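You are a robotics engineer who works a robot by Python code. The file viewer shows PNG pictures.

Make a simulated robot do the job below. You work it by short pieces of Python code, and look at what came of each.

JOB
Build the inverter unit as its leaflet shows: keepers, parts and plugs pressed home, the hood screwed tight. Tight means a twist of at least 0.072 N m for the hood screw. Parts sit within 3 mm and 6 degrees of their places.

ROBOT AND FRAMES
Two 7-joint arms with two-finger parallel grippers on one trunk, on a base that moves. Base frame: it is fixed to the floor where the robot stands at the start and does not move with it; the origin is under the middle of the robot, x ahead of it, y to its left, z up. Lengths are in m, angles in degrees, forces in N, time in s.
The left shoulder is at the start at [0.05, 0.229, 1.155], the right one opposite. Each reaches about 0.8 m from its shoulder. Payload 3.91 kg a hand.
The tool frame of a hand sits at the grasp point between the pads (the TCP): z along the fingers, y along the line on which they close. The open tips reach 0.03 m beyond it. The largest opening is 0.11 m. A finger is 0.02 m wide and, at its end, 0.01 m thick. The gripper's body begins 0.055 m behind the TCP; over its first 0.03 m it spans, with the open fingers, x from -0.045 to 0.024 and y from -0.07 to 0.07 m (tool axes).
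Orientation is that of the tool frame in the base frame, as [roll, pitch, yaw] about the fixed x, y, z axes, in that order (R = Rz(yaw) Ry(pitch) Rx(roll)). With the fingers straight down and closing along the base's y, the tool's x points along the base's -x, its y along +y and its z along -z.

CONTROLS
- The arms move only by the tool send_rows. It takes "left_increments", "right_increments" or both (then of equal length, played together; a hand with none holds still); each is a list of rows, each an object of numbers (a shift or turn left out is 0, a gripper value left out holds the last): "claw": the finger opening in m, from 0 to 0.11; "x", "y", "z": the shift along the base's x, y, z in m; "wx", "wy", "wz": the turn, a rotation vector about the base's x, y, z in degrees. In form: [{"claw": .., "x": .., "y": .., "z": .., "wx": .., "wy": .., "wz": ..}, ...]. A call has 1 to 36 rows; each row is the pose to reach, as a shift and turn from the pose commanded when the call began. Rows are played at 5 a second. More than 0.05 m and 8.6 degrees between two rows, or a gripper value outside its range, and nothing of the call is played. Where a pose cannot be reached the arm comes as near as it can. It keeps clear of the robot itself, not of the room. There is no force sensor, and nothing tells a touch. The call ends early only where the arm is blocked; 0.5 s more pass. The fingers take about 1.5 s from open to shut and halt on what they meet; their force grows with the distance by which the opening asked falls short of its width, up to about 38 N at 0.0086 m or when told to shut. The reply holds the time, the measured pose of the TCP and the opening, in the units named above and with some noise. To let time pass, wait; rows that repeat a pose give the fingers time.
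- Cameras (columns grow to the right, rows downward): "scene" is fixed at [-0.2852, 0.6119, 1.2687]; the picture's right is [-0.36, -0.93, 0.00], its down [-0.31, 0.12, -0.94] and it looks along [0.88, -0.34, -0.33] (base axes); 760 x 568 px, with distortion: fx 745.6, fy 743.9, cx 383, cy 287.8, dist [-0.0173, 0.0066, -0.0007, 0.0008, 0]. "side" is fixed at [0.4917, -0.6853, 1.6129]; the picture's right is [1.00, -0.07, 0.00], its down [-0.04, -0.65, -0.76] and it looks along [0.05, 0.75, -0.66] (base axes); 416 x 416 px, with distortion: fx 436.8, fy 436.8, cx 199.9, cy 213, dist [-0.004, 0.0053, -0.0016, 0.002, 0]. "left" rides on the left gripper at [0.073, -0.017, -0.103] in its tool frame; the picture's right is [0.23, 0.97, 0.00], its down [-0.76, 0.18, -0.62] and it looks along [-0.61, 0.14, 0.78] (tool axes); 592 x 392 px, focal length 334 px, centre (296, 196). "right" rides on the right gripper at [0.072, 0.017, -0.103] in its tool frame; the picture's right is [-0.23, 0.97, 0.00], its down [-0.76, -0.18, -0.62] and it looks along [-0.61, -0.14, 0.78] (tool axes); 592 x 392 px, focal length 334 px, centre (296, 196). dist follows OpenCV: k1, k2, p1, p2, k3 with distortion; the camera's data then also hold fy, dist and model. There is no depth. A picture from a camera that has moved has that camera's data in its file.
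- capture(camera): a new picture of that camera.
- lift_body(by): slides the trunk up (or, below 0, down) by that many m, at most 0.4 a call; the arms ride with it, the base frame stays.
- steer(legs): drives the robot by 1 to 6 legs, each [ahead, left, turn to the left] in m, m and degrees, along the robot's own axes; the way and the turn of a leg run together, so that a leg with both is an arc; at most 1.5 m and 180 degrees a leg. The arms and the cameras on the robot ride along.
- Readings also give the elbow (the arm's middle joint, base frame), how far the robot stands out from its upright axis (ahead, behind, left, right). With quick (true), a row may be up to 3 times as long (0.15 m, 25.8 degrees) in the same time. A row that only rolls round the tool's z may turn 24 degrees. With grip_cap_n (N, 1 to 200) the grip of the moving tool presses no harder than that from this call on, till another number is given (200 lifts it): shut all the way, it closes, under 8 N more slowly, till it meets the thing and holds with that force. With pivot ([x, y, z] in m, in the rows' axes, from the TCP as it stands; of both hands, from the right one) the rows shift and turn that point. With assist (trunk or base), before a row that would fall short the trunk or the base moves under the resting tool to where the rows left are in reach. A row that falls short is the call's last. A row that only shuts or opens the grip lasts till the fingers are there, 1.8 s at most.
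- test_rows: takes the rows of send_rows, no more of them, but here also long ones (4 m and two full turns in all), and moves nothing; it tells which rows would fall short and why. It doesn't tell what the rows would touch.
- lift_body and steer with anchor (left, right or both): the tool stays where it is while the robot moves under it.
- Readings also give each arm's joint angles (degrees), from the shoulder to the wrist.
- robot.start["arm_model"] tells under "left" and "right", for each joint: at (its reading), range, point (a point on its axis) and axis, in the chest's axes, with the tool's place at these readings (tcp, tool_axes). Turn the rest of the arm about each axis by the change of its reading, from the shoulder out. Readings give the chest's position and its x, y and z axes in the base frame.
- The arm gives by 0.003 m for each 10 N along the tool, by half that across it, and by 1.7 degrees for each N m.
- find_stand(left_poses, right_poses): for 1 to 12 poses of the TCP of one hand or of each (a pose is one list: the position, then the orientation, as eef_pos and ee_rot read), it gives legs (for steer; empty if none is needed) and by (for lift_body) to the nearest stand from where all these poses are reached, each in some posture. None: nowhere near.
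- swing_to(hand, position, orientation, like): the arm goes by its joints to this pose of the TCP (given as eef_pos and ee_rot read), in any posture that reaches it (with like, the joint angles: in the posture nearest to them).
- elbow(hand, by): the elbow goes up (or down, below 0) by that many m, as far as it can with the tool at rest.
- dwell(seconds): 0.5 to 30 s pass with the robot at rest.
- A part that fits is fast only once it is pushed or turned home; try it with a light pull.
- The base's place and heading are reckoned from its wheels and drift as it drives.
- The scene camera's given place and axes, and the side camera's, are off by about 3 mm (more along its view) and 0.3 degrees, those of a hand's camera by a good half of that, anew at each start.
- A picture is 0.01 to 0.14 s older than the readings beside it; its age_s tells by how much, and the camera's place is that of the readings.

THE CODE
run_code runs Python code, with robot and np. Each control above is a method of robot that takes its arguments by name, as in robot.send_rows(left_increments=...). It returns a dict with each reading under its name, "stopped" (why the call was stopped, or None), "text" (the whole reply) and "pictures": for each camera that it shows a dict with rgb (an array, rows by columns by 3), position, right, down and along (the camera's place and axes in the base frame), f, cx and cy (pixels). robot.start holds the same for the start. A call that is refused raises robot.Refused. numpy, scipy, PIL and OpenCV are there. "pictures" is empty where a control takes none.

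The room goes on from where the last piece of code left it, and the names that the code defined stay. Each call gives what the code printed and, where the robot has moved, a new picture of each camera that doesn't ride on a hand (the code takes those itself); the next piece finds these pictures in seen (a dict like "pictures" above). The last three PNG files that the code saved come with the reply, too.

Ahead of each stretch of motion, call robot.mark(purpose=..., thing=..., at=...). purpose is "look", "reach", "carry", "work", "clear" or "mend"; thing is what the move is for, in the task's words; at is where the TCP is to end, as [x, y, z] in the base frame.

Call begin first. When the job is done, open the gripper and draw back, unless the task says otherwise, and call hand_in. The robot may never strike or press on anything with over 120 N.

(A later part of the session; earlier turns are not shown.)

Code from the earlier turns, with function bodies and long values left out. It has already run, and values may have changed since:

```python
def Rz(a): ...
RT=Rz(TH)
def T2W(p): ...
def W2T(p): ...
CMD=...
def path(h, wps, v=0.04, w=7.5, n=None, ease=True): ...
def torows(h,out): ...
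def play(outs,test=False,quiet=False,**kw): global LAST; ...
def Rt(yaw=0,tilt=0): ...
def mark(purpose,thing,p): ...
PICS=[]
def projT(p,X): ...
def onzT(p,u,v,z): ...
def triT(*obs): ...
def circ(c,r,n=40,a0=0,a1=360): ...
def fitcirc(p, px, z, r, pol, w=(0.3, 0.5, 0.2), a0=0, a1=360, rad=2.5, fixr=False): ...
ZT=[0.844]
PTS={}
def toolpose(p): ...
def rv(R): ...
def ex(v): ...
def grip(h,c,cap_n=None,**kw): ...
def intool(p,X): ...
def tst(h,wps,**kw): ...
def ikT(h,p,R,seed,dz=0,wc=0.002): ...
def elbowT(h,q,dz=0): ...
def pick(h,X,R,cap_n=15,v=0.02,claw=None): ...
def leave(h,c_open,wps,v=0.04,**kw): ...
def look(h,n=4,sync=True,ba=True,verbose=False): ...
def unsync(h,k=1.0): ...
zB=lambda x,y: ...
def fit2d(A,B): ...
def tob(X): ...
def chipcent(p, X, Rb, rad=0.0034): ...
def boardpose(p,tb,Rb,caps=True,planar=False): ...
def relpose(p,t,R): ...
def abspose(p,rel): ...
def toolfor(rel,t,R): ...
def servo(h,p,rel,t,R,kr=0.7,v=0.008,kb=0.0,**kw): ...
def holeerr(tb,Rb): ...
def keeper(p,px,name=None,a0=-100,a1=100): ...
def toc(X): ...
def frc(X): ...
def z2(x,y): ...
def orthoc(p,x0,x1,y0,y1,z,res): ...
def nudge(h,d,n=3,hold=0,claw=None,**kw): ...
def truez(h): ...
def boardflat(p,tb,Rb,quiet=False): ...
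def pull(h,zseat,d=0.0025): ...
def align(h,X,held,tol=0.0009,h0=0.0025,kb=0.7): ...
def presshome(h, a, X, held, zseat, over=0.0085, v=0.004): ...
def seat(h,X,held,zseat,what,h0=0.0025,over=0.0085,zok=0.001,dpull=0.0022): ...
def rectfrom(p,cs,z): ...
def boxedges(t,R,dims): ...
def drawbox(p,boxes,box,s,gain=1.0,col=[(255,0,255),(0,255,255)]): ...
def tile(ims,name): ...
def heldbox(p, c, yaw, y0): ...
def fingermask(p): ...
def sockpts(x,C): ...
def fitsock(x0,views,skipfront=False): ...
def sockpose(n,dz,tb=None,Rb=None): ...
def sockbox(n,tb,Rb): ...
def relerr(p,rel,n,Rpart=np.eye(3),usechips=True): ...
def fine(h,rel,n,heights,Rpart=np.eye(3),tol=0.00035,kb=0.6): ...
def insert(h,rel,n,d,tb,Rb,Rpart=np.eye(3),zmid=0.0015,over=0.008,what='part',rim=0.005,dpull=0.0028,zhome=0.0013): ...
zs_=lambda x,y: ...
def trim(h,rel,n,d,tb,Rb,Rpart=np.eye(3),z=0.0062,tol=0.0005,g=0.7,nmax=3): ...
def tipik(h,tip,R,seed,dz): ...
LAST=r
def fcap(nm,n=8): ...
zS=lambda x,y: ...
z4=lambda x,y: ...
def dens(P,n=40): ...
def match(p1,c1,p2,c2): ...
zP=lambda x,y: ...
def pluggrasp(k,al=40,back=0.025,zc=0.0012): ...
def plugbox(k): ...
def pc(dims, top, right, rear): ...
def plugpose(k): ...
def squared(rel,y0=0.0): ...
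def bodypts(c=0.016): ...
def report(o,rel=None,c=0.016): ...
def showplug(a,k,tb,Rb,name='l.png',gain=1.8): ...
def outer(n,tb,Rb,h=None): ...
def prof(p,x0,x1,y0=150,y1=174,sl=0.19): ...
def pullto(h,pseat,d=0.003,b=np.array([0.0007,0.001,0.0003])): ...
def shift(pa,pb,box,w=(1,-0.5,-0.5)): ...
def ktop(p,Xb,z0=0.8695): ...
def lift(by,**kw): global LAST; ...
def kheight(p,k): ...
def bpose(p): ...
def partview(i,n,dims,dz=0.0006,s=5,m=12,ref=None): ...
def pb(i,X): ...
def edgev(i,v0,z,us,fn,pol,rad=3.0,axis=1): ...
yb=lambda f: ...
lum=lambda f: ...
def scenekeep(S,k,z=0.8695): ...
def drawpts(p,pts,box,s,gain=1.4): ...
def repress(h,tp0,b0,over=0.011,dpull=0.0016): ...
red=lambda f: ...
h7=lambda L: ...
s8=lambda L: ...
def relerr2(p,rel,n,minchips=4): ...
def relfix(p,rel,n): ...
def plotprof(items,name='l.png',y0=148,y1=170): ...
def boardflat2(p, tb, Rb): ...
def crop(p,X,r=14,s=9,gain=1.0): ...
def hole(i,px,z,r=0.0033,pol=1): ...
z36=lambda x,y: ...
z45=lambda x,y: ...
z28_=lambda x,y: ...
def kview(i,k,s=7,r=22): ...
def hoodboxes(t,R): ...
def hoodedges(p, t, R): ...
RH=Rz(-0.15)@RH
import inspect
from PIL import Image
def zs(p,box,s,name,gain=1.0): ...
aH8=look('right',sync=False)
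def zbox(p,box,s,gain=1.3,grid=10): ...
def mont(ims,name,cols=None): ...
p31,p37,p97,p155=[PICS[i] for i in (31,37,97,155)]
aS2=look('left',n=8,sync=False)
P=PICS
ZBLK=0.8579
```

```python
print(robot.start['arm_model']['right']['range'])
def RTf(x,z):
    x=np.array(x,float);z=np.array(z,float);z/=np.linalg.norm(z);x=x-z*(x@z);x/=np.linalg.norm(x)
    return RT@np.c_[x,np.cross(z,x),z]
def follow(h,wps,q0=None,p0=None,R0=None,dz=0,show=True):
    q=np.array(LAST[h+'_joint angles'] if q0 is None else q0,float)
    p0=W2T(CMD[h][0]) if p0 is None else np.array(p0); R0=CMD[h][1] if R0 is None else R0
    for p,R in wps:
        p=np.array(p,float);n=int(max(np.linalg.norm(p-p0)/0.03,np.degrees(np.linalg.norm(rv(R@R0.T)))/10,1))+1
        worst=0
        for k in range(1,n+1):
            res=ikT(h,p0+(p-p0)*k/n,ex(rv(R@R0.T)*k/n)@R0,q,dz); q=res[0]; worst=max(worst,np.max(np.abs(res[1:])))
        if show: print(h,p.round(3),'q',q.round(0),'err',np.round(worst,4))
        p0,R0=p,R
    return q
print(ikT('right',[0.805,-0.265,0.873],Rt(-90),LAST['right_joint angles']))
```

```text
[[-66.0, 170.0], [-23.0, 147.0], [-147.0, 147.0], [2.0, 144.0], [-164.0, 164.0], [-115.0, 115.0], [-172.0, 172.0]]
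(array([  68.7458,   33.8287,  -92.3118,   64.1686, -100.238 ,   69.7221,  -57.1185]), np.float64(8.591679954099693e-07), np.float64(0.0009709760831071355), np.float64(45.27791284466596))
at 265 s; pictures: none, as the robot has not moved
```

```python
def follow(h,wps,q0=None,p0=None,R0=None,dz=0,show=True):
    q=np.array(LAST[h+'_joint angles'] if q0 is None else q0,float)
    p0=W2T(CMD[h][0]) if p0 is None else np.array(p0); R0=CMD[h][1] if R0 is None else R0
    for p,R in wps:
        p=np.array(p,float);n=int(max(np.linalg.norm(p-p0)/0.03,np.degrees(np.linalg.norm(rv(R@R0.T)))/10,1))+1
        worst=0;mm=999
        for k in range(1,n+1):
            res=ikT(h,p0+(p-p0)*k/n,ex(rv(R@R0.T)*k/n)@R0,q,dz); q=res[0]; worst=max(worst,res[1]); mm=min(mm,res[3])
        if show: print(h,p.round(3),'q',q.round(0),'err',np.round(worst,4),'margin',round(mm),'elbow',elbowT(h,q,dz).round(3),'turn',np.degrees(np.linalg.norm(rv(R@R0.T))).round(0))
        p0,R0=p,R
    return q
Pk=np.array([0.805,-0.265,0.873])
for yawp,xs in ((-90,-1),(90,1)):
    print('pick yaw',yawp)
    qk=follow('right',[([0.65,0.07,0.96],RH),([0.79,-0.26,0.96],Rt(-90 if yawp<0 else 0)),(Pk,Rt(yawp))])
    for az in (0,30,60,90):
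        zd=[np.cos(np.radians(az)),np.sin(np.radians(az)),0]
        print(' az',az,end=' ')
        follow('right',[([0.69,-0.10,1.04],RTf([0,0,xs],zd))],q0=qk,p0=Pk+[0,0,0.05],R0=Rt(yawp))
print()
for pos in ([0.69,-0.10,1.09],[0.651,-0.04,1.045],[0.653,0.192,1.045]):
    follow('left',[(pos,Rt(-90))])
```

```text
pick yaw -90
right [0.65 0.07 0.96] q [  81.   -1. -102.   84.  -98.   78.   -3.] err 0.0 margin 21 elbow [ 0.613 -0.22   1.217] turn 0.0
right [ 0.79 -0.26  0.96] q [ 80.  41. -95.  79. -96.  77. -50.] err 0.0 margin 27 elbow [ 0.553 -0.431  1.222] turn 0.0
right [ 0.805 -0.265  0.873] q [  69.   34.  -92.   64. -100.   70.  -57.] err 0.0 margin 41 elbow [ 0.559 -0.401  1.17 ] turn 0.0
 az 0 right [ 0.69 -0.1   1.04] q [ 100.   -4. -146.  122. -163.  114.  -26.] err 0.013 margin 1 elbow [ 0.615 -0.211  1.305] turn 120.0
 az 30 right [ 0.69 -0.1   1.04] q [ 112.   -7. -146.  131. -163.  101.  -26.] err 0.0548 margin 1 elbow [ 0.598 -0.193  1.367] turn 139.0
 az 60 right [ 0.69 -0.1   1.04] q [  33.   57.  -68.  114. -148.  -13. -160.] err 0.004 margin 1 elbow [ 0.417 -0.494  1.117] turn 159.0
 az 90 right [ 0.69 -0.1   1.04] q [  81.   48. -121.   93. -154.  -51. -140.] err 0.0 margin 10 elbow [ 0.525 -0.463  1.223] turn 180.0
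pick yaw 90
right [0.65 0.07 0.96] q [  81.   -1. -102.   84.  -98.   78.   -3.] err 0.0 margin 21 elbow [ 0.613 -0.22   1.217] turn 0.0
right [ 0.79 -0.26  0.96] q [  80.   40.  -97.   79.  -95.   76. -140.] err 0.0 margin 27 elbow [ 0.554 -0.431  1.225] turn 90.0
right [ 0.805 -0.265  0.873] q [  95.   29. -146.   91. -123.   32. -171.] err 0.0334 margin 1 elbow [ 0.587 -0.383  1.278] turn 90.0
 az 0 right [ 0.69 -0.1   1.04] q [ 115.  -22. -146.  129. -135.  108. -171.] err 0.0548 margin 1 elbow [ 0.571 -0.118  1.373] turn 120.0
 az 30 right [ 0.69 -0.1   1.04] q [ 127.  -22. -146.  139. -151.   97. -171.] err 0.0925 margin 1 elbow [ 0.544 -0.118  1.425] turn 139.0
 az 60 right [ 0.69 -0.1   1.04] q [ 136.  -22. -146.  143. -163.   87. -171.] err 0.1335 margin 1 elbow [ 0.515 -0.118  1.461] turn 159.0
 az 90 right [ 0.69 -0.1   1.04] q [ 137.  -22. -146.  143. -163.   86. -171.] err 0.1522 margin 1 elbow [ 0.513 -0.118  1.464] turn 180.0

left [ 0.69 -0.1   1.09] q [ 97.  -1. -96.  79.  98. -85. -11.] err 0.0 margin 22 elbow [0.613 0.19  1.304] turn 0.0
left [ 0.651 -0.04   1.045] q [ 93.  11. -99.  98.  92. -81.  -4.] err 0.0 margin 24 elbow [0.613 0.254 1.282] turn 0.0
left [0.653 0.192 1.045] q [ 90.  54. -97. 118.  87. -84. -26.] err 0.0 margin 24 elbow [0.504 0.451 1.267] turn 0.0
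at 265 s; pictures: none, as the robot has not moved
```

```python
qk=follow('right',[([0.65,0.07,0.96],RH),([0.73,-0.12,0.98],Rt(-180)),([0.80,-0.265,0.95],Rt(-270)),(Pk,Rt(-270))])
qup=follow('right',[(Pk+[-0.02,0,0.07],Rt(-270))],q0=qk,p0=Pk,R0=Rt(-270))
for pos in ([0.66,-0.07,1.04],[0.70,-0.10,1.00],[0.72,-0.12,0.99]):
  for az in (0,30,60,90,120):
    zd=[np.cos(np.radians(az)),np.sin(np.radians(az)),0]
    sols=[]
    for seed in ([60,40,-90,90,-100,30,30],[40,40,-60,100,-150,40,30],[40,40,-60,100,-20,40,-60],[40,60,-90,70,-20,40,-60],[40,40,-70,100,-100,-30,60]):
        r=ikT('right',pos,RTf([0,0,1],zd),seed)
        if r[1]<0.001 and r[2]<0.5 and not any(np.abs(r[0]-s).max()<5 for s in sols): sols.append(r[0])
    print(pos,az,[ (s.round(0).tolist(),elbowT('right',s).round(2).tolist()) for s in sols])
```

```text
right [0.65 0.07 0.96] q [  81.   -1. -102.   84.  -98.   78.   -3.] err 0.0 margin 21 elbow [ 0.613 -0.22   1.217] turn 0.0
right [ 0.73 -0.12  0.98] q [  85.   29. -101.   92.  -95.   77.   65.] err 0.0 margin 26 elbow [ 0.588 -0.376  1.238] turn 90.0
right [ 0.8   -0.265  0.95 ] q [ 78.  39. -94.  75. -96.  76. 127.] err 0.0 margin 38 elbow [ 0.556 -0.425  1.213] turn 90.0
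right [ 0.805 -0.265  0.873] q [  68.   34.  -90.   64. -101.   71.  123.] err 0.0 margin 40 elbow [ 0.558 -0.401  1.167] turn 0.0
right [ 0.785 -0.265  0.943] q [ 76.  41. -93.  79. -98.  76. 129.] err 0.0 margin 39 elbow [ 0.548 -0.434  1.208] turn 0.0
[0.66, -0.07, 1.04] 0 [([4.0, 19.0, -59.0, 122.0, -68.0, -65.0, -109.0], [0.34, -0.33, 0.97])]
[0.66, -0.07, 1.04] 30 [([-22.0, -3.0, -16.0, 127.0, -138.0, 25.0, -48.0], [0.21, -0.23, 0.97]), ([19.0, 44.0, -68.0, 127.0, -55.0, -42.0, -92.0], [0.39, -0.45, 1.05])]
[0.66, -0.07, 1.04] 60 [([43.0, 56.0, -84.0, 119.0, -104.0, -17.0, -24.0], [0.44, -0.49, 1.13]), ([8.0, 44.0, -41.0, 119.0, -66.0, 12.0, -76.0], [0.36, -0.45, 1.04])]
[0.66, -0.07, 1.04] 90 [([84.0, 46.0, -126.0, 101.0, -145.0, -46.0, 30.0], [0.53, -0.46, 1.23]), ([21.0, 39.0, -39.0, 101.0, -49.0, 53.0, -87.0], [0.41, -0.43, 1.04])]
[0.66, -0.07, 1.04] 120 [([51.0, 35.0, -70.0, 77.0, -28.0, 81.0, -101.0], [0.52, -0.41, 1.11]), ([88.0, 28.0, -133.0, 77.0, -159.0, -79.0, 45.0], [0.59, -0.38, 1.24])]
[0.7, -0.1, 1.0] 0 [([7.0, 24.0, -56.0, 114.0, -67.0, -60.0, -98.0], [0.35, -0.36, 0.98])]
[0.7, -0.1, 1.0] 30 [([15.0, 44.0, -60.0, 116.0, -64.0, -31.0, -79.0], [0.38, -0.45, 1.04]), ([-15.0, 6.0, -14.0, 116.0, -123.0, 18.0, -54.0], [0.25, -0.27, 0.97])]
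[0.7, -0.1, 1.0] 60 [([55.0, 54.0, -99.0, 106.0, -119.0, -28.0, -4.0], [0.47, -0.49, 1.15]), ([3.0, 34.0, -27.0, 106.0, -62.0, 29.0, -86.0], [0.34, -0.41, 1.01])]
[0.7, -0.1, 1.0] 90 [([79.0, 42.0, -126.0, 85.0, -148.0, -57.0, 34.0], [0.54, -0.44, 1.21]), ([26.0, 37.0, -41.0, 85.0, -43.0, 61.0, -97.0], [0.43, -0.42, 1.04])]
[0.7, -0.1, 1.0] 120 [([55.0, 29.0, -76.0, 56.0, -24.0, 92.0, -110.0], [0.54, -0.38, 1.11]), ([79.0, 24.0, -133.0, 56.0, -160.0, -91.0, 46.0], [0.59, -0.35, 1.2])]
[0.72, -0.12, 0.99] 0 [([9.0, 27.0, -54.0, 111.0, -65.0, -58.0, -94.0], [0.36, -0.37, 0.99])]
[0.72, -0.12, 0.99] 30 [([15.0, 45.0, -56.0, 112.0, -69.0, -27.0, -72.0], [0.38, -0.45, 1.05]), ([-11.0, 11.0, -14.0, 112.0, -115.0, 15.0, -56.0], [0.27, -0.3, 0.97])]
[0.72, -0.12, 0.99] 60 [([59.0, 54.0, -103.0, 100.0, -124.0, -33.0, 4.0], [0.48, -0.48, 1.16]), ([5.0, 32.0, -23.0, 100.0, -60.0, 35.0, -89.0], [0.35, -0.4, 1.0])]
[0.72, -0.12, 0.99] 90 [([78.0, 40.0, -126.0, 77.0, -149.0, -63.0, 37.0], [0.55, -0.43, 1.2]), ([29.0, 37.0, -44.0, 77.0, -39.0, 66.0, -100.0], [0.45, -0.42, 1.05])]
[0.72, -0.12, 0.99] 120 [([57.0, 26.0, -79.0, 45.0, -22.0, 99.0, -114.0], [0.55, -0.36, 1.12]), ([76.0, 21.0, -132.0, 45.0, -160.0, -99.0, 48.0], [0.59, -0.34, 1.18])]
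at 265 s; pictures: none, as the robot has not moved
```

```python
def RhR(phi,az=90):
    d=np.array([np.cos(np.radians(az)),np.sin(np.radians(az)),0]);c,s=np.cos(np.radians(phi)),np.sin(np.radians(phi))
    return RTf(-d*c+[0,0,-s], d*s+[0,0,-c])
def RhL(phi,az=90):
    d=np.array([np.cos(np.radians(az)),np.sin(np.radians(az)),0]);c,s=np.cos(np.radians(phi)),np.sin(np.radians(phi))
    return RTf(d*s+[0,0,-c], -d*c+[0,0,-s])
qk=follow('right',[([0.65,0.07,0.96],RH),([0.79,-0.26,0.96],Rt(-90)),(Pk,Rt(-90))])
for phi,az,pos in ((45,90,[0.66,-0.10,1.02]),(35,90,[0.66,-0.10,1.0]),(45,120,[0.68,-0.10,1.02]),(35,120,[0.68,-0.10,1.0]),(55,120,[0.68,-0.10,1.02])):
    print(phi,az)
    q=follow('right',[([0.76,-0.25,0.97],Rt(-100)),([0.70,-0.18,1.0],Rt(-180)),(pos,RhR(phi,az)),([0.66,-0.15,0.96],RhR(30,90))],q0=qk,p0=Pk,R0=Rt(-90))
    ax=(RT.T@RhL(phi,az))[:,2]
    follow('left',[([0.65,0.0,1.0],Rt(-90)),(np.array(pos)-ax*0.14,RhL(phi,az)),(np.array(pos)-ax*0.053,RhL(phi,az)),([0.651,-0.04,1.06],Rt(-90))])
```

```text
right [0.65 0.07 0.96] q [  81.   -1. -102.   84.  -98.   78.   -3.] err 0.0 margin 21 elbow [ 0.613 -0.22   1.217] turn 0.0
right [ 0.79 -0.26  0.96] q [ 80.  41. -95.  79. -96.  77. -50.] err 0.0 margin 27 elbow [ 0.553 -0.431  1.222] turn 0.0
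right [ 0.805 -0.265  0.873] q [  69.   34.  -92.   64. -100.   70.  -57.] err 0.0 margin 41 elbow [ 0.559 -0.401  1.17 ] turn 0.0
45 90
right [ 0.76 -0.25  0.97] q [ 81.  44. -96.  89. -96.  77. -34.] err 0.0 margin 38 elbow [ 0.542 -0.446  1.228] turn 10.0
right [ 0.7  -0.18  1.  ] q [  86.   42. -100.  104.  -96.   79.   64.] err 0.0 margin 36 elbow [ 0.553 -0.436  1.249] turn 80.0
right [ 0.66 -0.1   1.02] q [ 65.  53. -82. 113. -79.  48. 137.] err 0.0 margin 31 elbow [ 0.493 -0.482  1.187] turn 98.0
right [ 0.66 -0.15  0.96] q [ 54.  53. -73. 111. -95.  61. 140.] err 0.0 margin 32 elbow [ 0.477 -0.481  1.156] turn 15.0
left [0.65 0.   1.  ] q [  86.   18. -100.  103.   84.  -80.   -5.] err 0.0 margin 25 elbow [0.605 0.292 1.246] turn 0.0
left [ 0.66  -0.001  1.119] q [ 68.  40. -66. 115.  94. -63. -23.] err 0.0 margin 29 elbow [0.538 0.398 1.181] turn 45.0
left [ 0.66  -0.063  1.057] q [ 61.  29. -71. 108.  82. -59. -20.] err 0.0 margin 31 elbow [0.553 0.348 1.14 ] turn 0.0
left [ 0.651 -0.04   1.06 ] q [ 95.  11. -99.  99.  94. -81.  -4.] err 0.0 margin 34 elbow [0.612 0.255 1.295] turn 45.0
35 90
right [ 0.76 -0.25  0.97] q [ 81.  44. -96.  89. -96.  77. -34.] err 0.0 margin 38 elbow [ 0.542 -0.446  1.228] turn 10.0
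right [ 0.7  -0.18  1.  ] q [  86.   42. -100.  104.  -96.   79.   64.] err 0.0 margin 36 elbow [ 0.553 -0.436  1.249] turn 80.0
right [ 0.66 -0.1   1.  ] q [ 59.  48. -74. 113. -93.  60. 147.] err 0.0 margin 25 elbow [ 0.501 -0.464  1.161] turn 95.0
right [ 0.66 -0.15  0.96] q [ 54.  53. -73. 111. -95.  61. 140.] err 0.0 margin 27 elbow [ 0.477 -0.481  1.156] turn 5.0
left [0.65 0.   1.  ] q [  86.   18. -100.  103.   84.  -80.   -5.] err 0.0 margin 25 elbow [0.605 0.292 1.246] turn 0.0
left [0.66  0.015 1.08 ] q [ 48.  42. -54. 114.  94. -59. -36.] err 0.0 margin 30 elbow [0.491 0.408 1.116] turn 55.0
left [ 0.66  -0.057  1.03 ] q [ 47.  30. -61. 107.  83. -54. -33.] err 0.0 margin 32 elbow [0.512 0.355 1.086] turn 0.0
left [ 0.651 -0.04   1.06 ] q [ 95.  11. -99.  99.  94. -81.  -4.] err 0.0 margin 34 elbow [0.612 0.255 1.295] turn 55.0
45 120
right [ 0.76 -0.25  0.97] q [ 81.  44. -96.  89. -96.  77. -34.] err 0.0 margin 38 elbow [ 0.542 -0.446  1.228] turn 10.0
right [ 0.7  -0.18  1.  ] q [  86.   42. -100.  104.  -96.   79.   64.] err 0.0 margin 36 elbow [ 0.553 -0.436  1.249] turn 80.0
right [ 0.68 -0.1   1.02] q [ 73.  41. -86.  91. -58.  70. 100.] err 0.0 margin 36 elbow [ 0.545 -0.434  1.197] turn 74.0
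right [ 0.66 -0.15  0.96] q [ 54.  53. -73. 111. -95.  61. 140.] err 0.0 margin 32 elbow [ 0.477 -0.481  1.156] turn 33.0
left [0.65 0.   1.  ] q [  86.   18. -100.  103.   84.  -80.   -5.] err 0.0 margin 25 elbow [0.605 0.292 1.246] turn 0.0
left [ 0.631 -0.014  1.119] q [ 73.  40. -77. 133.  59. -62.  34.] err 0.0 margin 11 elbow [0.545 0.398 1.202] turn 54.0
left [ 0.661 -0.068  1.057] q [ 62.  28. -77. 120.  47. -61.  30.] err 0.0 margin 15 elbow [0.556 0.343 1.141] turn 0.0
left [ 0.651 -0.04   1.06 ] q [ 95.  11. -99.  99.  94. -81.  -4.] err 0.0 margin 27 elbow [0.612 0.255 1.295] turn 54.0
35 120
right [ 0.76 -0.25  0.97] q [ 81.  44. -96.  89. -96.  77. -34.] err 0.0 margin 38 elbow [ 0.542 -0.446  1.228] turn 10.0
right [ 0.7  -0.18  1.  ] q [  86.   42. -100.  104.  -96.   79.   64.] err 0.0 margin 36 elbow [ 0.553 -0.436  1.249] turn 80.0
right [ 0.68 -0.1   1.  ] q [ 74.  40. -88.  94. -69.  69. 107.] err 0.0 margin 36 elbow [ 0.55  -0.428  1.2  ] turn 69.0
right [ 0.66 -0.15  0.96] q [ 54.  53. -73. 111. -95.  61. 140.] err 0.0 margin 32 elbow [ 0.477 -0.481  1.156] turn 30.0
left [0.65 0.   1.  ] q [  86.   18. -100.  103.   84.  -80.   -5.] err 0.0 margin 25 elbow [0.605 0.292 1.246] turn 0.0
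left [ 0.623 -0.001  1.08 ] q [ 47.  45. -64. 136.  43. -54.  25.] err 0.0 margin 8 elbow [0.48  0.419 1.117] turn 62.0
left [ 0.658 -0.062  1.03 ] q [ 43.  30. -66. 121.  36. -53.  20.] err 0.0 margin 12 elbow [0.498 0.353 1.07 ] turn 0.0
left [ 0.651 -0.04   1.06 ] q [ 95.  11. -99.  99.  94. -81.  -4.] err 0.0 margin 24 elbow [0.612 0.255 1.295] turn 62.0
55 120
right [ 0.76 -0.25  0.97] q [ 81.  44. -96.  89. -96.  77. -34.] err 0.0 margin 38 elbow [ 0.542 -0.446  1.228] turn 10.0
right [ 0.7  -0.18  1.  ] q [  86.   42. -100.  104.  -96.   79.   64.] err 0.0 margin 36 elbow [ 0.553 -0.436  1.249] turn 80.0
right [ 0.68 -0.1   1.02] q [ 69.  41. -84.  87. -49.  72.  92.] err 0.0 margin 36 elbow [ 0.539 -0.435  1.182] turn 80.0
right [ 0.66 -0.15  0.96] q [ 54.  53. -73. 111. -95.  61. 140.] err 0.0 margin 32 elbow [ 0.477 -0.481  1.156] turn 39.0
left [0.65 0.   1.  ] q [  86.   18. -100.  103.   84.  -80.   -5.] err 0.0 margin 25 elbow [0.605 0.292 1.246] turn 0.0
left [ 0.64  -0.03   1.135] q [ 88.  32. -83. 125.  72. -66.  35.] err 0.0 margin 19 elbow [0.576 0.363 1.261] turn 46.0
left [ 0.665 -0.074  1.063] q [ 75.  24. -84. 115.  59. -65.  32.] err 0.0 margin 22 elbow [0.587 0.319 1.194] turn 0.0
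left [ 0.651 -0.04   1.06 ] q [ 95.  11. -99.  99.  94. -81.  -4.] err 0.0 margin 32 elbow [0.612 0.255 1.295] turn 46.0
at 265 s; pictures: none, as the robot has not moved
```

```python
scH=fcap('scene',8); sdH=fcap('side',8)
t0=W2T(CMD['right'][0])
mark('clear','hood',[0.685,-0.055,0.96])
r=leave('right',0.04,[(t0+[0,0,0.025],None,None),(t0+[0.008,-0.03,0.038],None,None),([0.685,-0.055,0.96],Rt(-90),None)],v=0.035)
aR=look('right',n=8)
Image.fromarray(aR['rgb']).resize((1184,784),Image.BICUBIC).save('r.png')
sc=fcap('scene',8); sd=fcap('side',8)
print('hood shift scene',shift(scH,sc,(322,332,366,352)),shift(scH,sc,(290,355,320,375),w=(0.3,0.5,0.2)))
print(projT(aR,PTS['bossR']))
```

```text
right t=266.9 meas(T)=[ 0.6835 -0.0554  0.9596] cmd(T)=[ 0.685 -0.055  0.96 ] err_mm=[-1.5 -0.4 -0.4] rot_err=[ 0.2 -0.2  0.1] grip=0.0402 q=[85.2, 20.0, -105.7, 96.3, -96.7, 73.1, -11.8] chestz=1.2685
pic 187 right specks (67, 59, array([-0.4,  0.3])) tool(T) [ 0.6833 -0.0545  0.9602] -cmd [-1.7  0.5  0.2] bias [-1.8  0.4  1.2] rot-cmd [ 0.16 -0.12  0.1 ] ZT 0.8399
hood shift scene [-0.23 -0.08] [-0.15 -0.13]
[[240.9138  73.7843]]
at 267 s; pictures: scene, side, r.png
```

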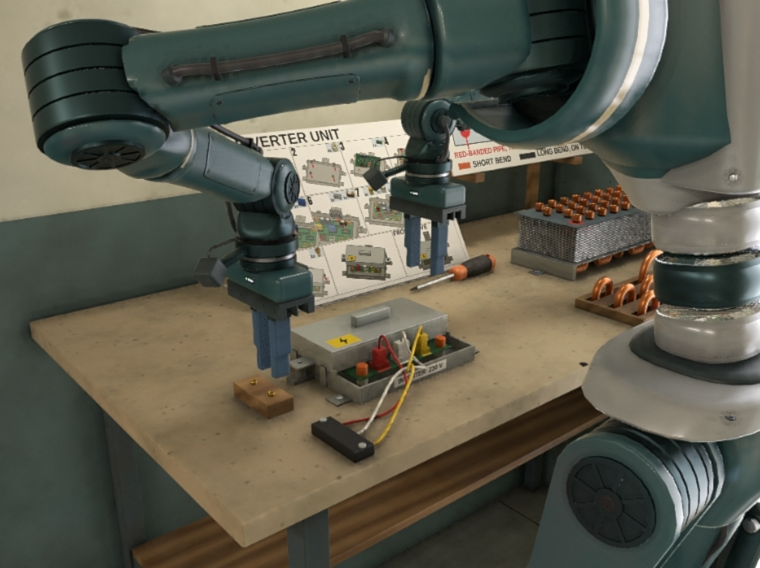

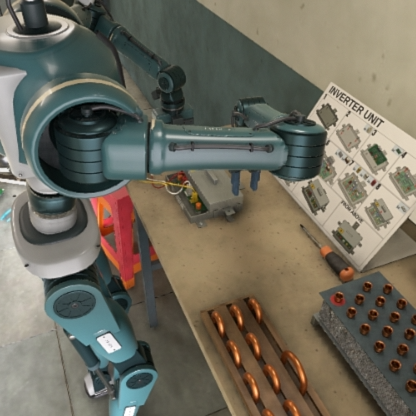

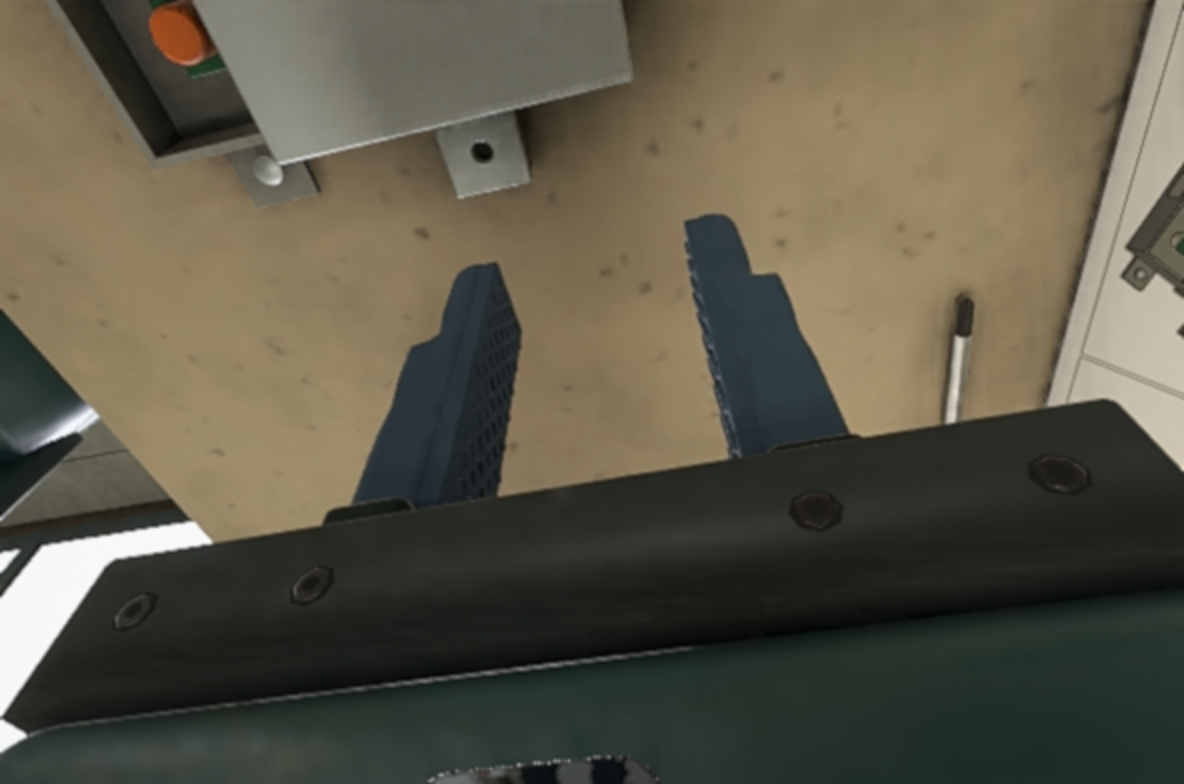

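```python
from PIL import ImageDraw
def zov(p,box,s,curves=(),gain=1.4,grid=5):
    im=zbox(p,box,s,gain,grid); d=ImageDraw.Draw(im)
    cols=[(255,0,0),(0,255,0),(0,128,255),(255,0,255),(255,255,0)]
    for k,X in enumerate(curves):
        for u,v in projT(p,np.atleast_2d(X)):
            x=(u-box[0]+0.5)*s;y=(v-box[1]+0.5)*s; d.ellipse([x-1.5,y-1.5,x+1.5,y+1.5],fill=cols[k%5])
    return im
bR=PTS['bossR']
mont([zbox(aR,(215,50,270,105),14,1.6,5),zov(aR,(215,50,270,105),14,[circ(bR,0.0025,24),circ(bR+[0,0,0.002],0.00335,24)],1.6)],'a.png')
print(fitcirc(aR,(241,76),0.864,0.00335,1))
print(triT((p31,417.8,144.3),(p37,446.2,192.5),(aR,482.5,147)))
```

```text
(array([240.5853,  75.9397]), array([ 0.6512, -0.0406,  0.864 ]), np.float64(0.003117020732582913), 0.08605534611993916)
(array([ 0.8089, -0.1398,  0.8441]), [0.2, 0.4, 0.7])
at 267 s; pictures: a.png
```

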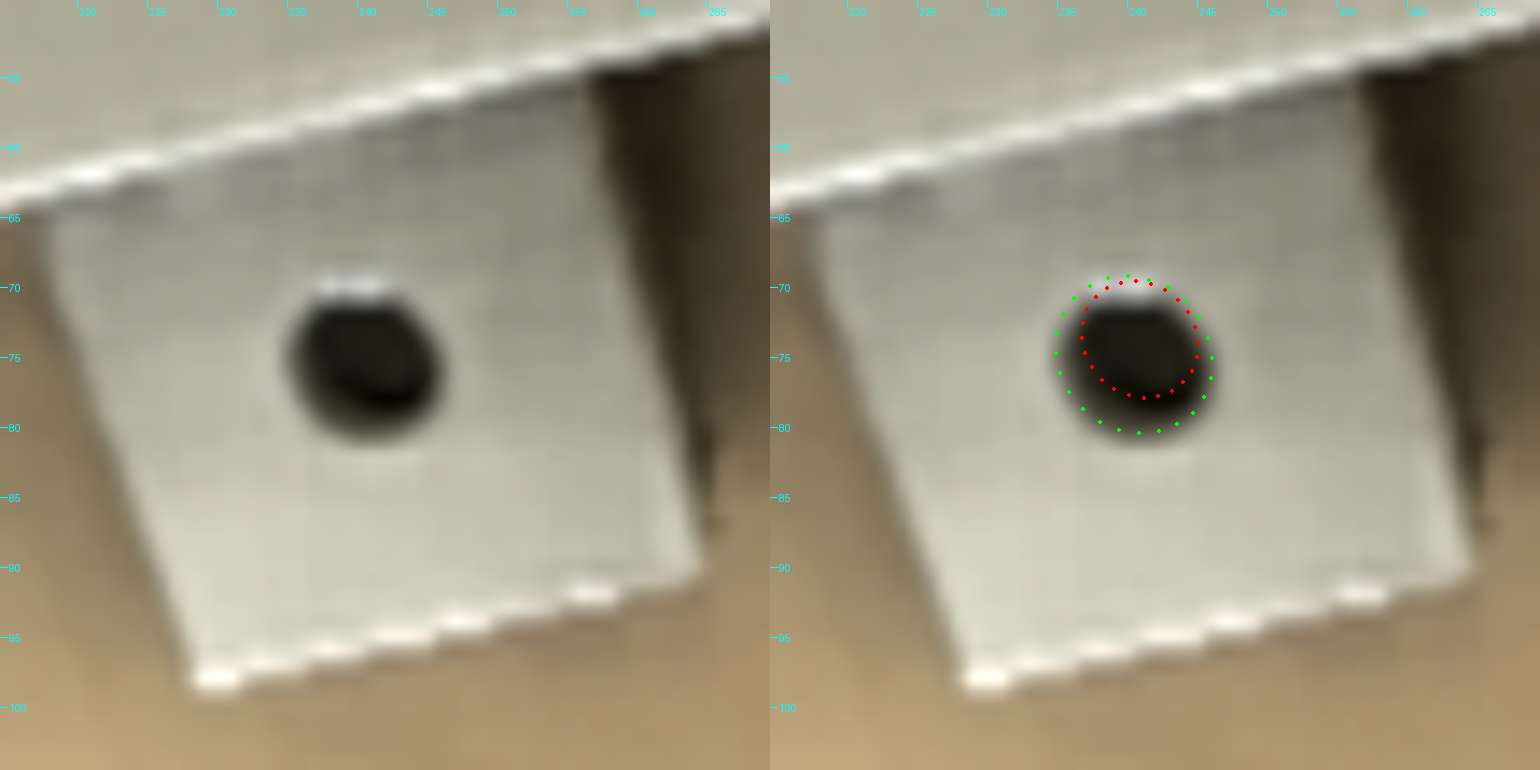

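```python
unsync('right')
mark('reach','screwdriver',[0.804,-0.262,0.925])
o=path('right',[([0.77,-0.2,0.955],None,None),([0.804,-0.262,0.925],Rt(-91.5),0.042)],v=0.04)
r=play({'right':o},test=True)
r=play({'right':o})
aD1=look('right',n=8)
Image.fromarray(aD1['rgb']).resize((1184,784),Image.BICUBIC).save('r.png')
```

```text
every row is in reach
right t=269.1 meas(T)=[ 0.8013 -0.264   0.9243] cmd(T)=[ 0.804 -0.262  0.925] err_mm=[-2.7 -2.  -0.7] rot_err=[-0.01 -0.2   0.1 ] grip=0.0415 q=[81.3, 36.7, -105.3, 72.1, -90.6, 68.2, -51.9] chestz=1.2696
pic 188 right specks (56, 26, array([-0.5, -0.4])) tool(T) [ 0.8015 -0.2635  0.925 ] -cmd [-2.5 -1.5 -0. ] bias [-2.5 -1.5 -0. ] rot-cmd [-0.01 -0.18  0.15] ZT 0.8399
at 269 s; pictures: scene, side, r.png
```

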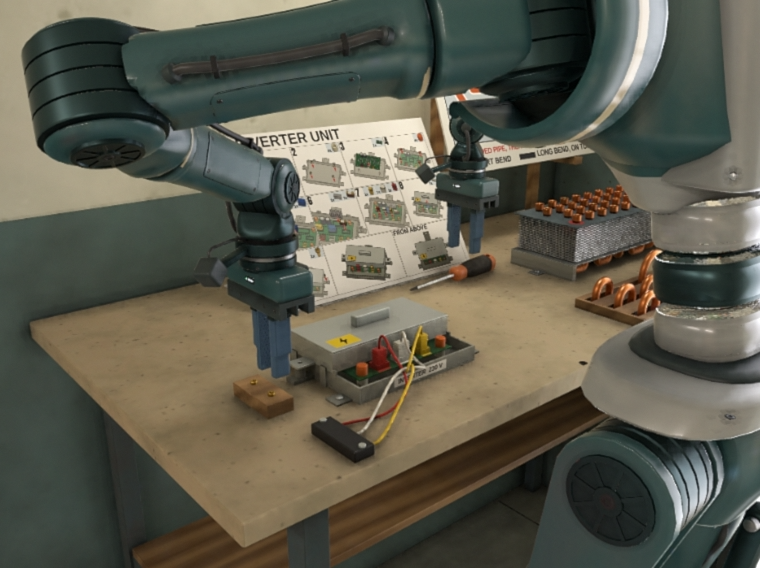

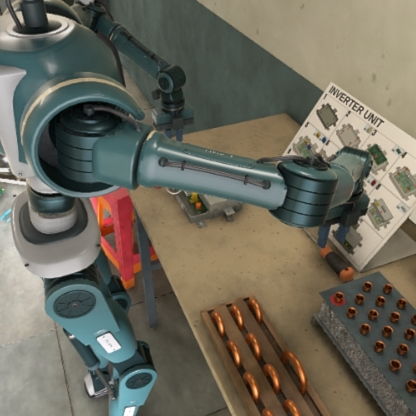

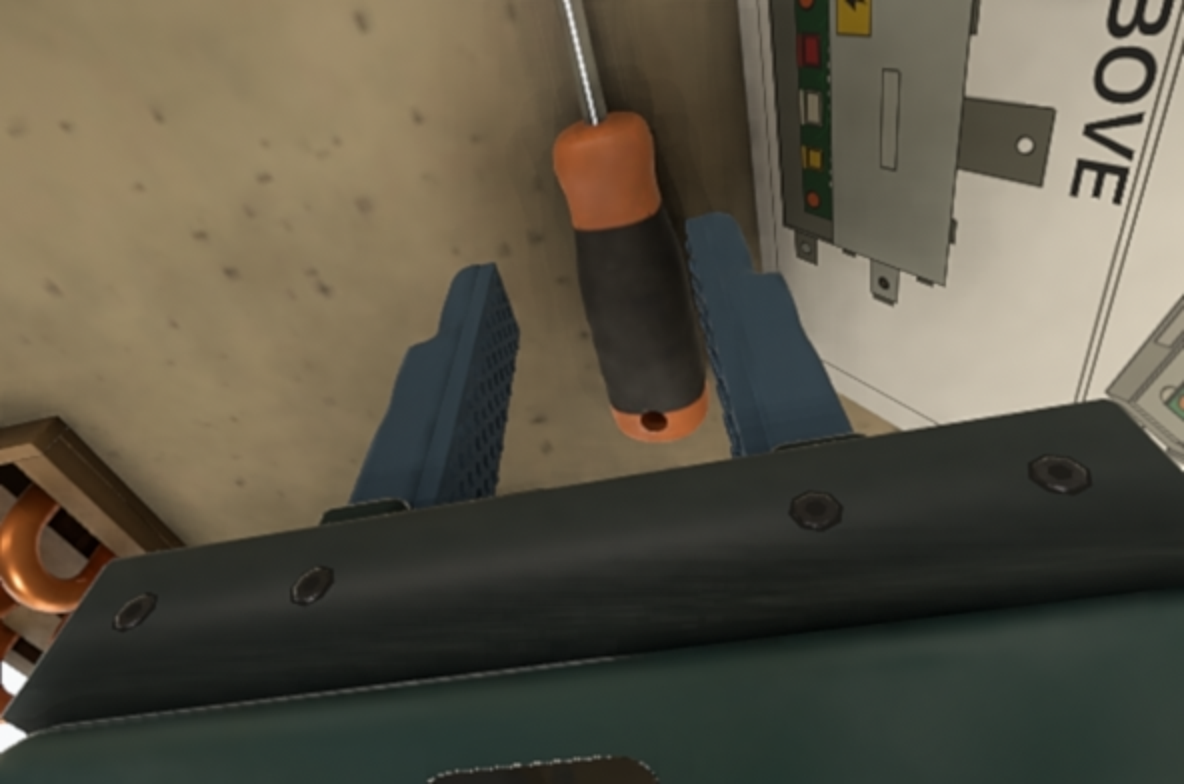

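```python
XA=PTS['sA']+np.array([0,0.003,0]); XA[2]=ZBLK+0.0304
mark('reach','hood screw',XA)
o=path('left',[(XA+[0,0,0.014],None,0.018),(XA+[0,0,0.003],None,0.017)],v=0.012)
r=play({'left':o})
aS3=look('left',n=8)
mont([zbox(aS3,(250,100,350,180),10,1.1),zbox(fcap('scene',8),(235,350,305,410),13.3,1.3)],'a.png')
```

```text
left t=270.4 meas(T)=[0.6131 0.262  0.8914] cmd(T)=[0.6122 0.2643 0.8913] err_mm=[ 0.9 -2.3  0.1] rot_err=[ 0.2 -0.  -0.1] grip=0.0171 q=[71.8, 62.5, -106.0, 114.3, 67.4, -65.2, -32.2] chestz=1.2696
pic 189 left specks (52, 42, array([-0.7,  0.8])) tool(T) [0.6132 0.2627 0.8912] -cmd [ 1.  -1.6 -0.1] bias [-1.4 -0.5  0.4] rot-cmd [0.2  0.11 0.02] ZT 0.8399
at 270 s; pictures: scene, side, a.png
```

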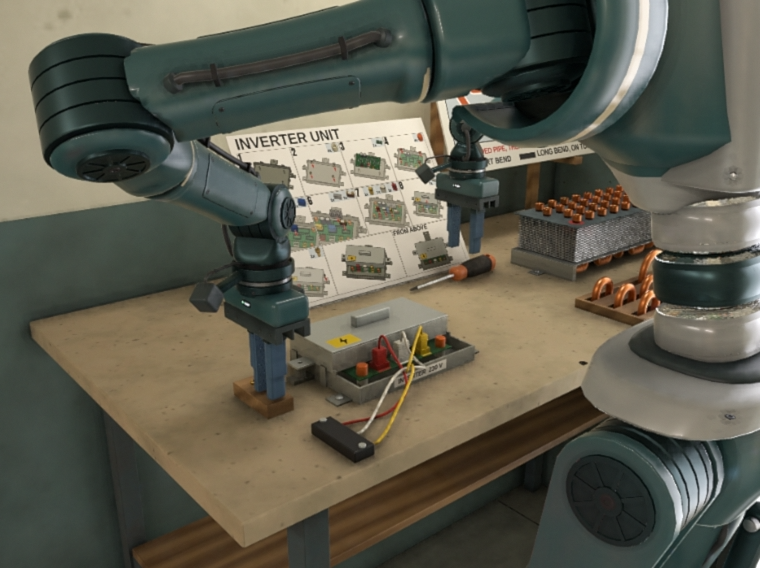

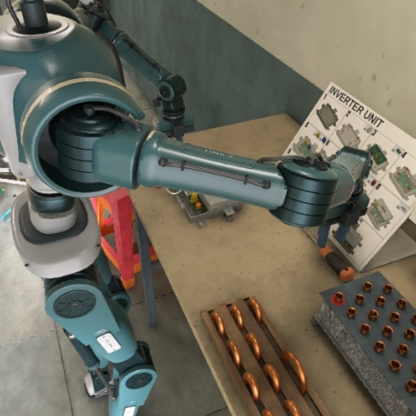

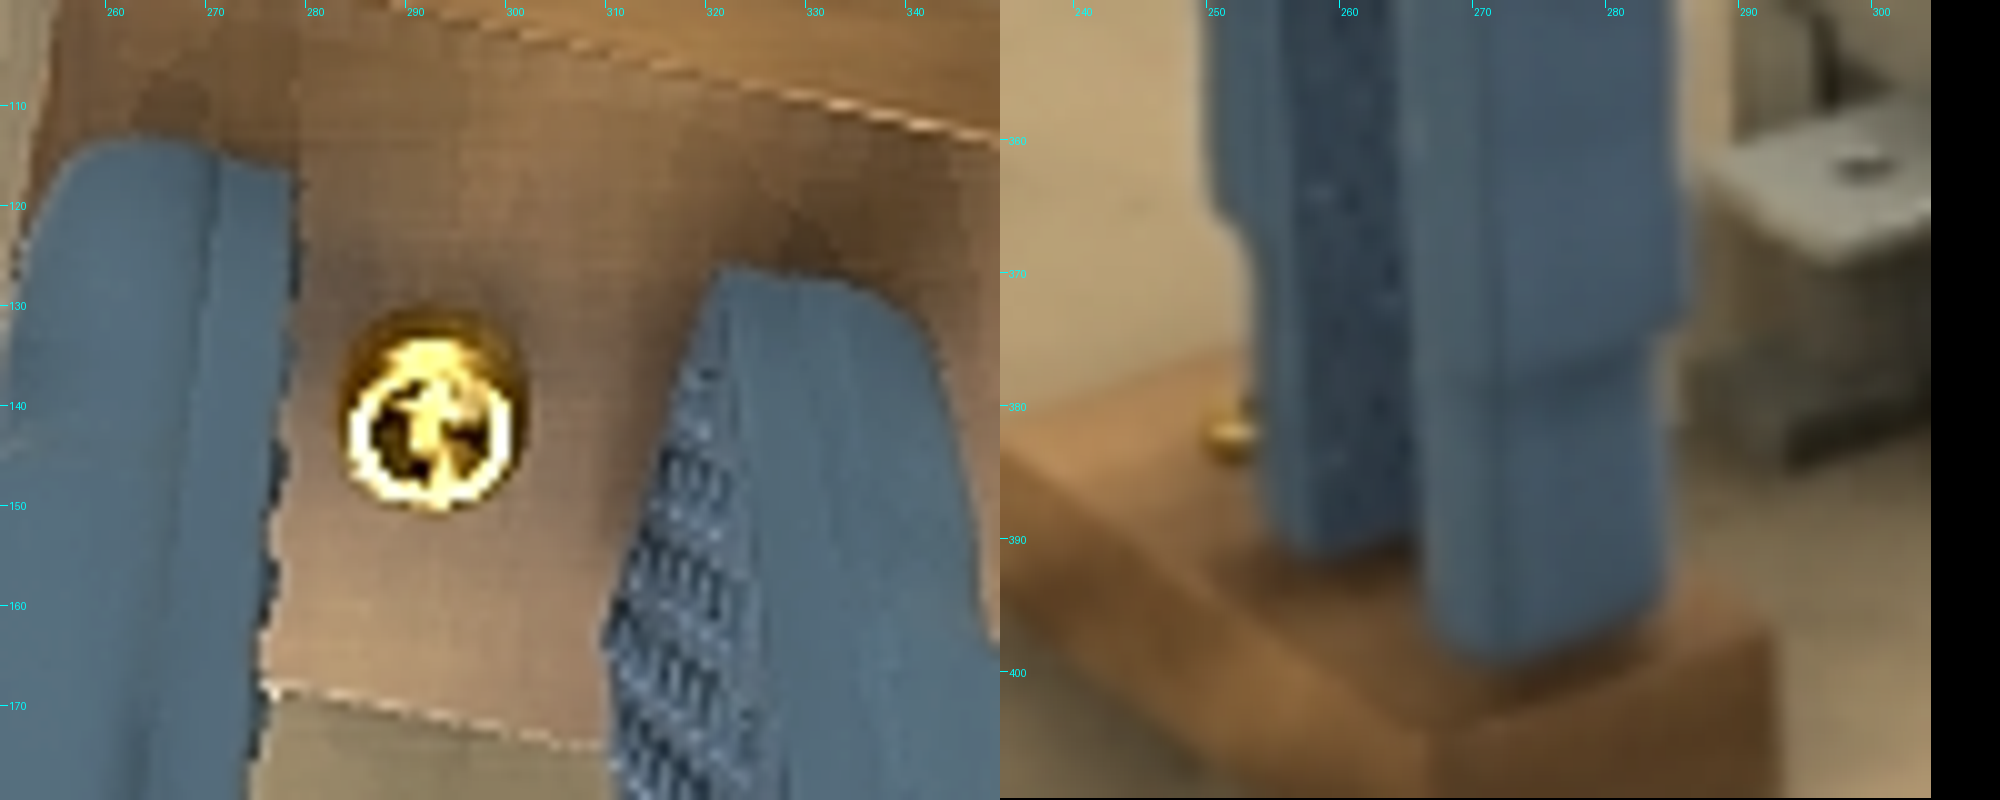

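```python
def raytool(p,u,v):
    tp,Rw=toolpose(p); d=np.array(p['along'])+(u-p['cx'])/p['f']*np.array(p['right'])+(v-p['cy'])/p['f']*np.array(p['down'])
    return Rw.T@(np.array(p['position'])-T2W(tp)),Rw.T@d
for px in ((279,116.5),(321.3,126.2),(309.5,164)):
    c,d=raytool(aS3,*px)
    print(px,[ (c+d*(z-c[2])/d[2]).round(4) for z in (0.028,0.03,0.032)])
print(onzT(aS3,292.5,142.7,0.862), projT(aS3,PTS['sA']))
tp,Rw=toolpose(aS3); print('screw in tool',Rw.T@(T2W(onzT(aS3,292.5,142.7,0.862))-T2W(tp)))
sc=fcap('scene',8)
for z in (0.030,0.028):
    X=np.array([W2T(T2W(tp)+Rw@np.array([x,y,z])) for x,y in ((0.01,-0.00855),(0.01,-0.0185),(-0.01,-0.0185),(0.01,0.00855),(-0.01,0.00855))]); print(projT(sc,X).round(1).tolist())
print(projT(sc,np.array([[0.5919,0.2791,ZBLK],[0.5919,0.2437,ZBLK],[0.5919,0.2791,ZT[0]],PTS['sB']])).round(1).tolist())
```

```text
(279, 116.5) [array([ 0.0104, -0.0097,  0.028 ]), array([ 0.0094, -0.0096,  0.03  ]), array([ 0.0085, -0.0095,  0.032 ])]
(321.3, 126.2) [array([0.0101, 0.0091, 0.028 ]), array([0.0091, 0.0095, 0.03  ]), array([0.0082, 0.0099, 0.032 ])]
(309.5, 164) [array([-0.01 ,  0.009,  0.028]), array([-0.0113,  0.0094,  0.03  ]), array([-0.0126,  0.0098,  0.032 ])]
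[0.612  0.2615 0.862 ] [[292.9314 143.1181]]
screw in tool [-0.0014 -0.0012  0.0292]
[[266.1, 396.6], [270.7, 399.7], [285.2, 394.6], [258.3, 391.5], [272.6, 386.6]]
[[266.0, 395.1], [270.6, 398.1], [285.1, 393.0], [258.2, 390.0], [272.6, 385.1]]
[[267.5, 404.8], [293.1, 395.5], [268.3, 418.6], [253.7, 379.3]]
at 270 s; pictures: none, as the robot has not moved
```

```python
XA=np.array([0.6117,0.2637,0.8875])
o=path('left',[(XA,None,0.017)],n=3)
r=play({'left':o})
aS4=look('left',n=6)
print('screw in tool',intool(aS4,PTS['sA']))
```

```text
left t=271.0 meas(T)=[0.6111 0.2637 0.8887] cmd(T)=[0.6117 0.2637 0.8875] err_mm=[-0.6 -0.   1.2] rot_err=[0.3 0.1 0.1] grip=0.0171 q=[71.5, 62.5, -106.1, 114.1, 67.1, -64.9, -32.3] chestz=1.2696
pic 190 left specks (51, 43, array([ 0.4, -0.1])) tool(T) [0.6128 0.2636 0.889 ] -cmd [ 1.1 -0.1  1.5] bias [-0.3 -0.6  1.9] rot-cmd [0.2  0.07 0.07] ZT 0.8399
screw in tool [-0.0024 -0.0005  0.027 ]
at 271 s; pictures: scene, side
```

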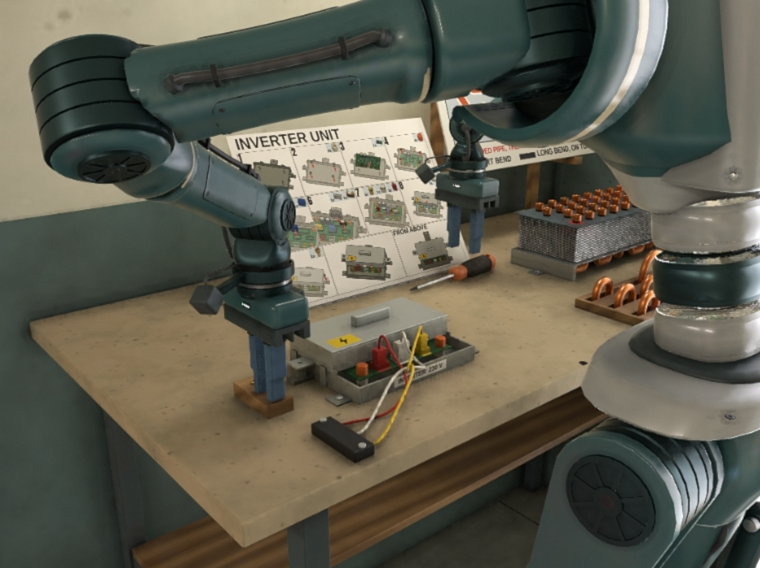

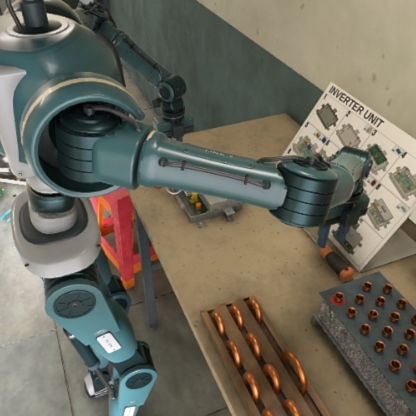

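```python
sc0=fcap('scene',8)
r=nudge('left',[-0.0005,0,-0.0012],n=2)
aS5=look('left',n=6)
sc=fcap('scene',8)
print('screw in tool',intool(aS5,PTS['sA']), shift(sc0,sc,(262,365,290,385),w=(-0.5,-0.5,1)),shift(sc0,sc,(235,310,310,345),w=(0.3,0.5,0.2)))
mont([zbox(aS5,(250,100,350,180),10,1.1),zbox(sc,(235,350,305,410),13.3,1.3)],'a.png')
```

```text
left t=271.5 meas(T)=[0.6104 0.2622 0.8883] cmd(T)=[0.6123 0.2636 0.8878] err_mm=[-1.8 -1.4  0.5] rot_err=[0.3 0.  0.1] grip=0.0174 q=[71.3, 62.5, -106.1, 114.1, 66.9, -64.8, -32.1] chestz=1.2697
pic 191 left specks (48, 41, array([ 0.3, -0. ])) tool(T) [0.6121 0.2629 0.8881] -cmd [-0.2 -0.7  0.3] bias [-0.5 -1.3  2.2] rot-cmd [0.21 0.04 0.05] ZT 0.8399
screw in tool [-0.0017  0.0002  0.0261] [0.8  0.64] [0.67 1.  ]
at 272 s; pictures: scene, side, a.png
```

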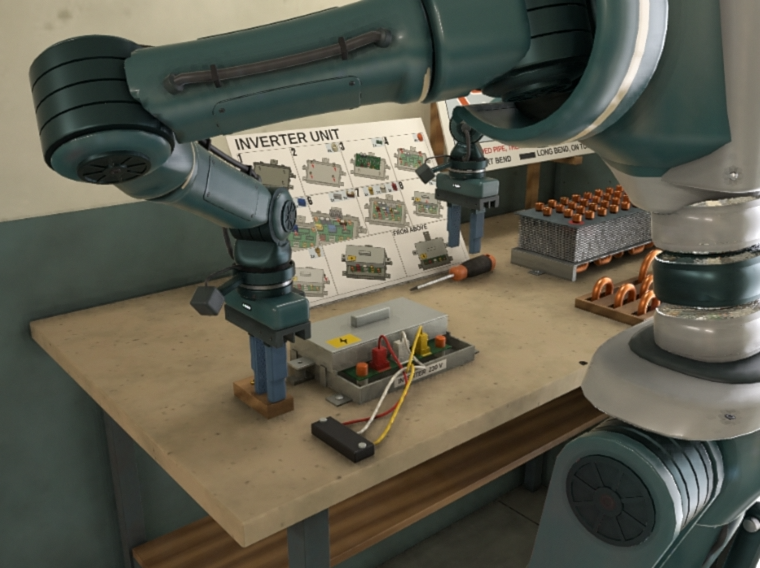

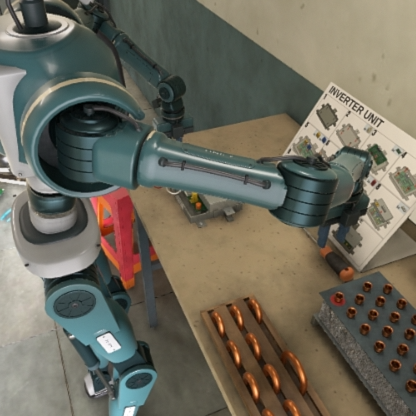

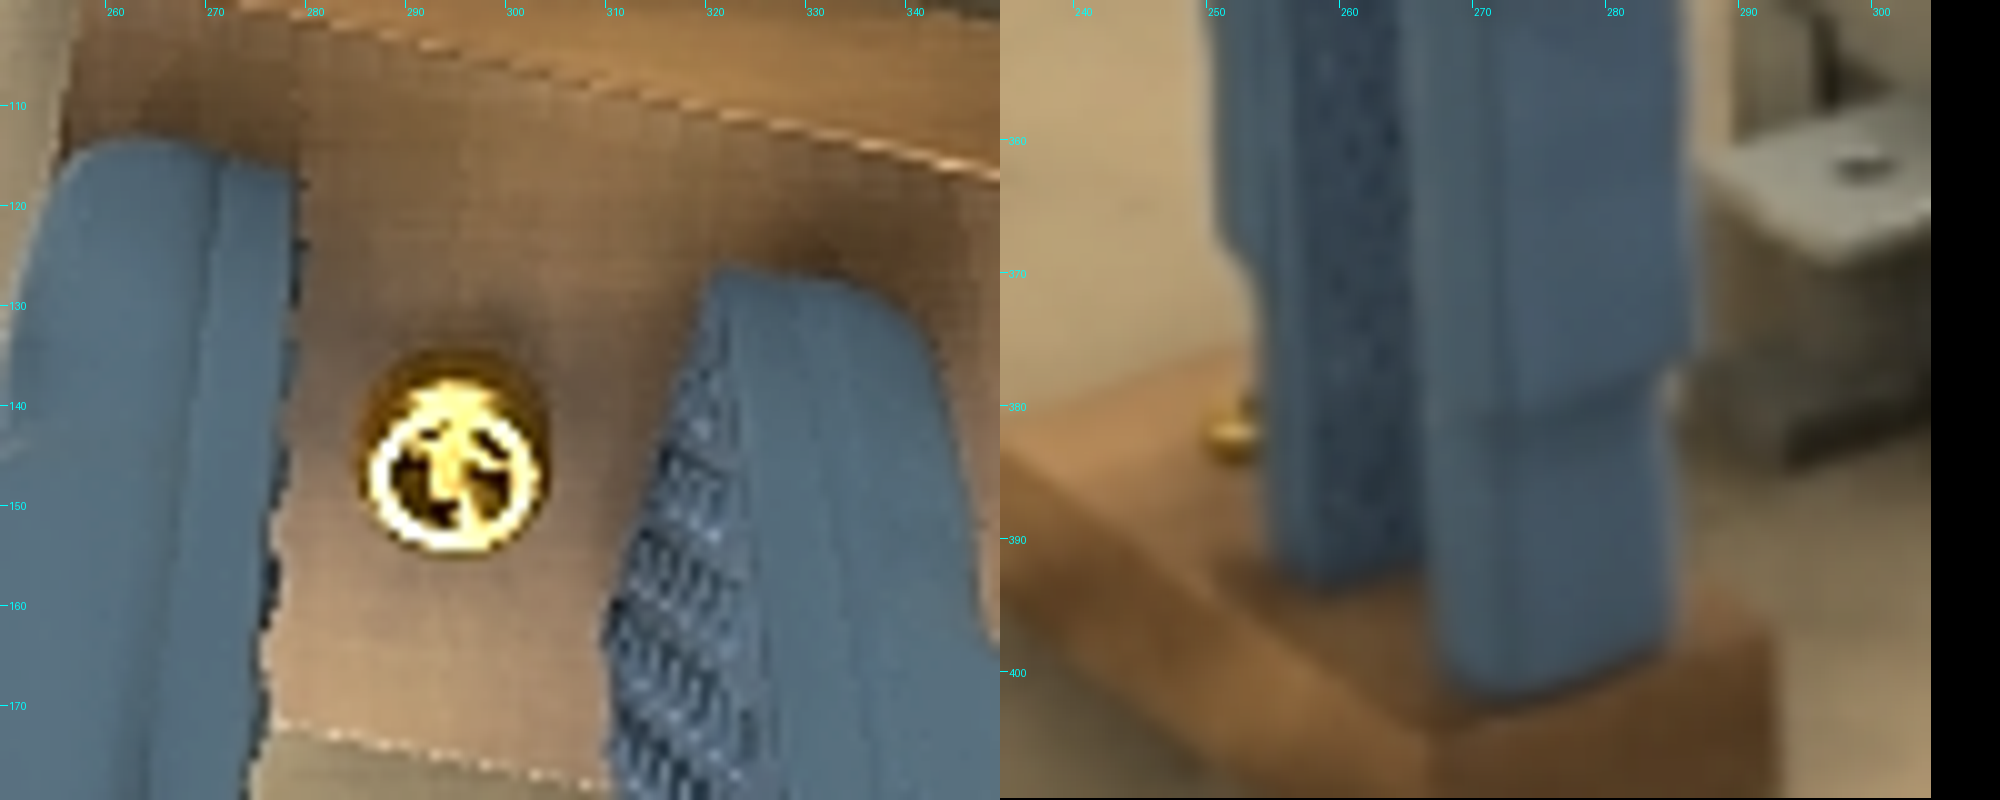

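```python
r=grip('left',0.0,14)
aS6=look('left',n=6,sync=False)
sc=fcap('scene',8)
mont([zbox(aS6,(250,100,350,180),10,1.1),zbox(sc,(235,350,305,410),13.3,1.3)],'a.png')
```

```text
left t=272.5 meas(T)=[0.6102 0.262  0.8883] cmd(T)=[0.6121 0.2629 0.8881] err_mm=[-1.9 -0.9  0.2] rot_err=[-0.1  0.1 -0.1] grip=0.0082 q=[71.3, 62.5, -106.1, 114.1, 66.9, -64.6, -32.3] chestz=1.2697
pic 192 left specks (58, 47, array([ 0.9, -0. ])) tool(T) [0.6119 0.2628 0.888 ] -cmd [-0.2 -0.1 -0.1] bias [-0.7 -1.4  2.1] rot-cmd [-0.01 -0.01 -0.03] ZT 0.8399
at 273 s; pictures: scene, side, a.png
```

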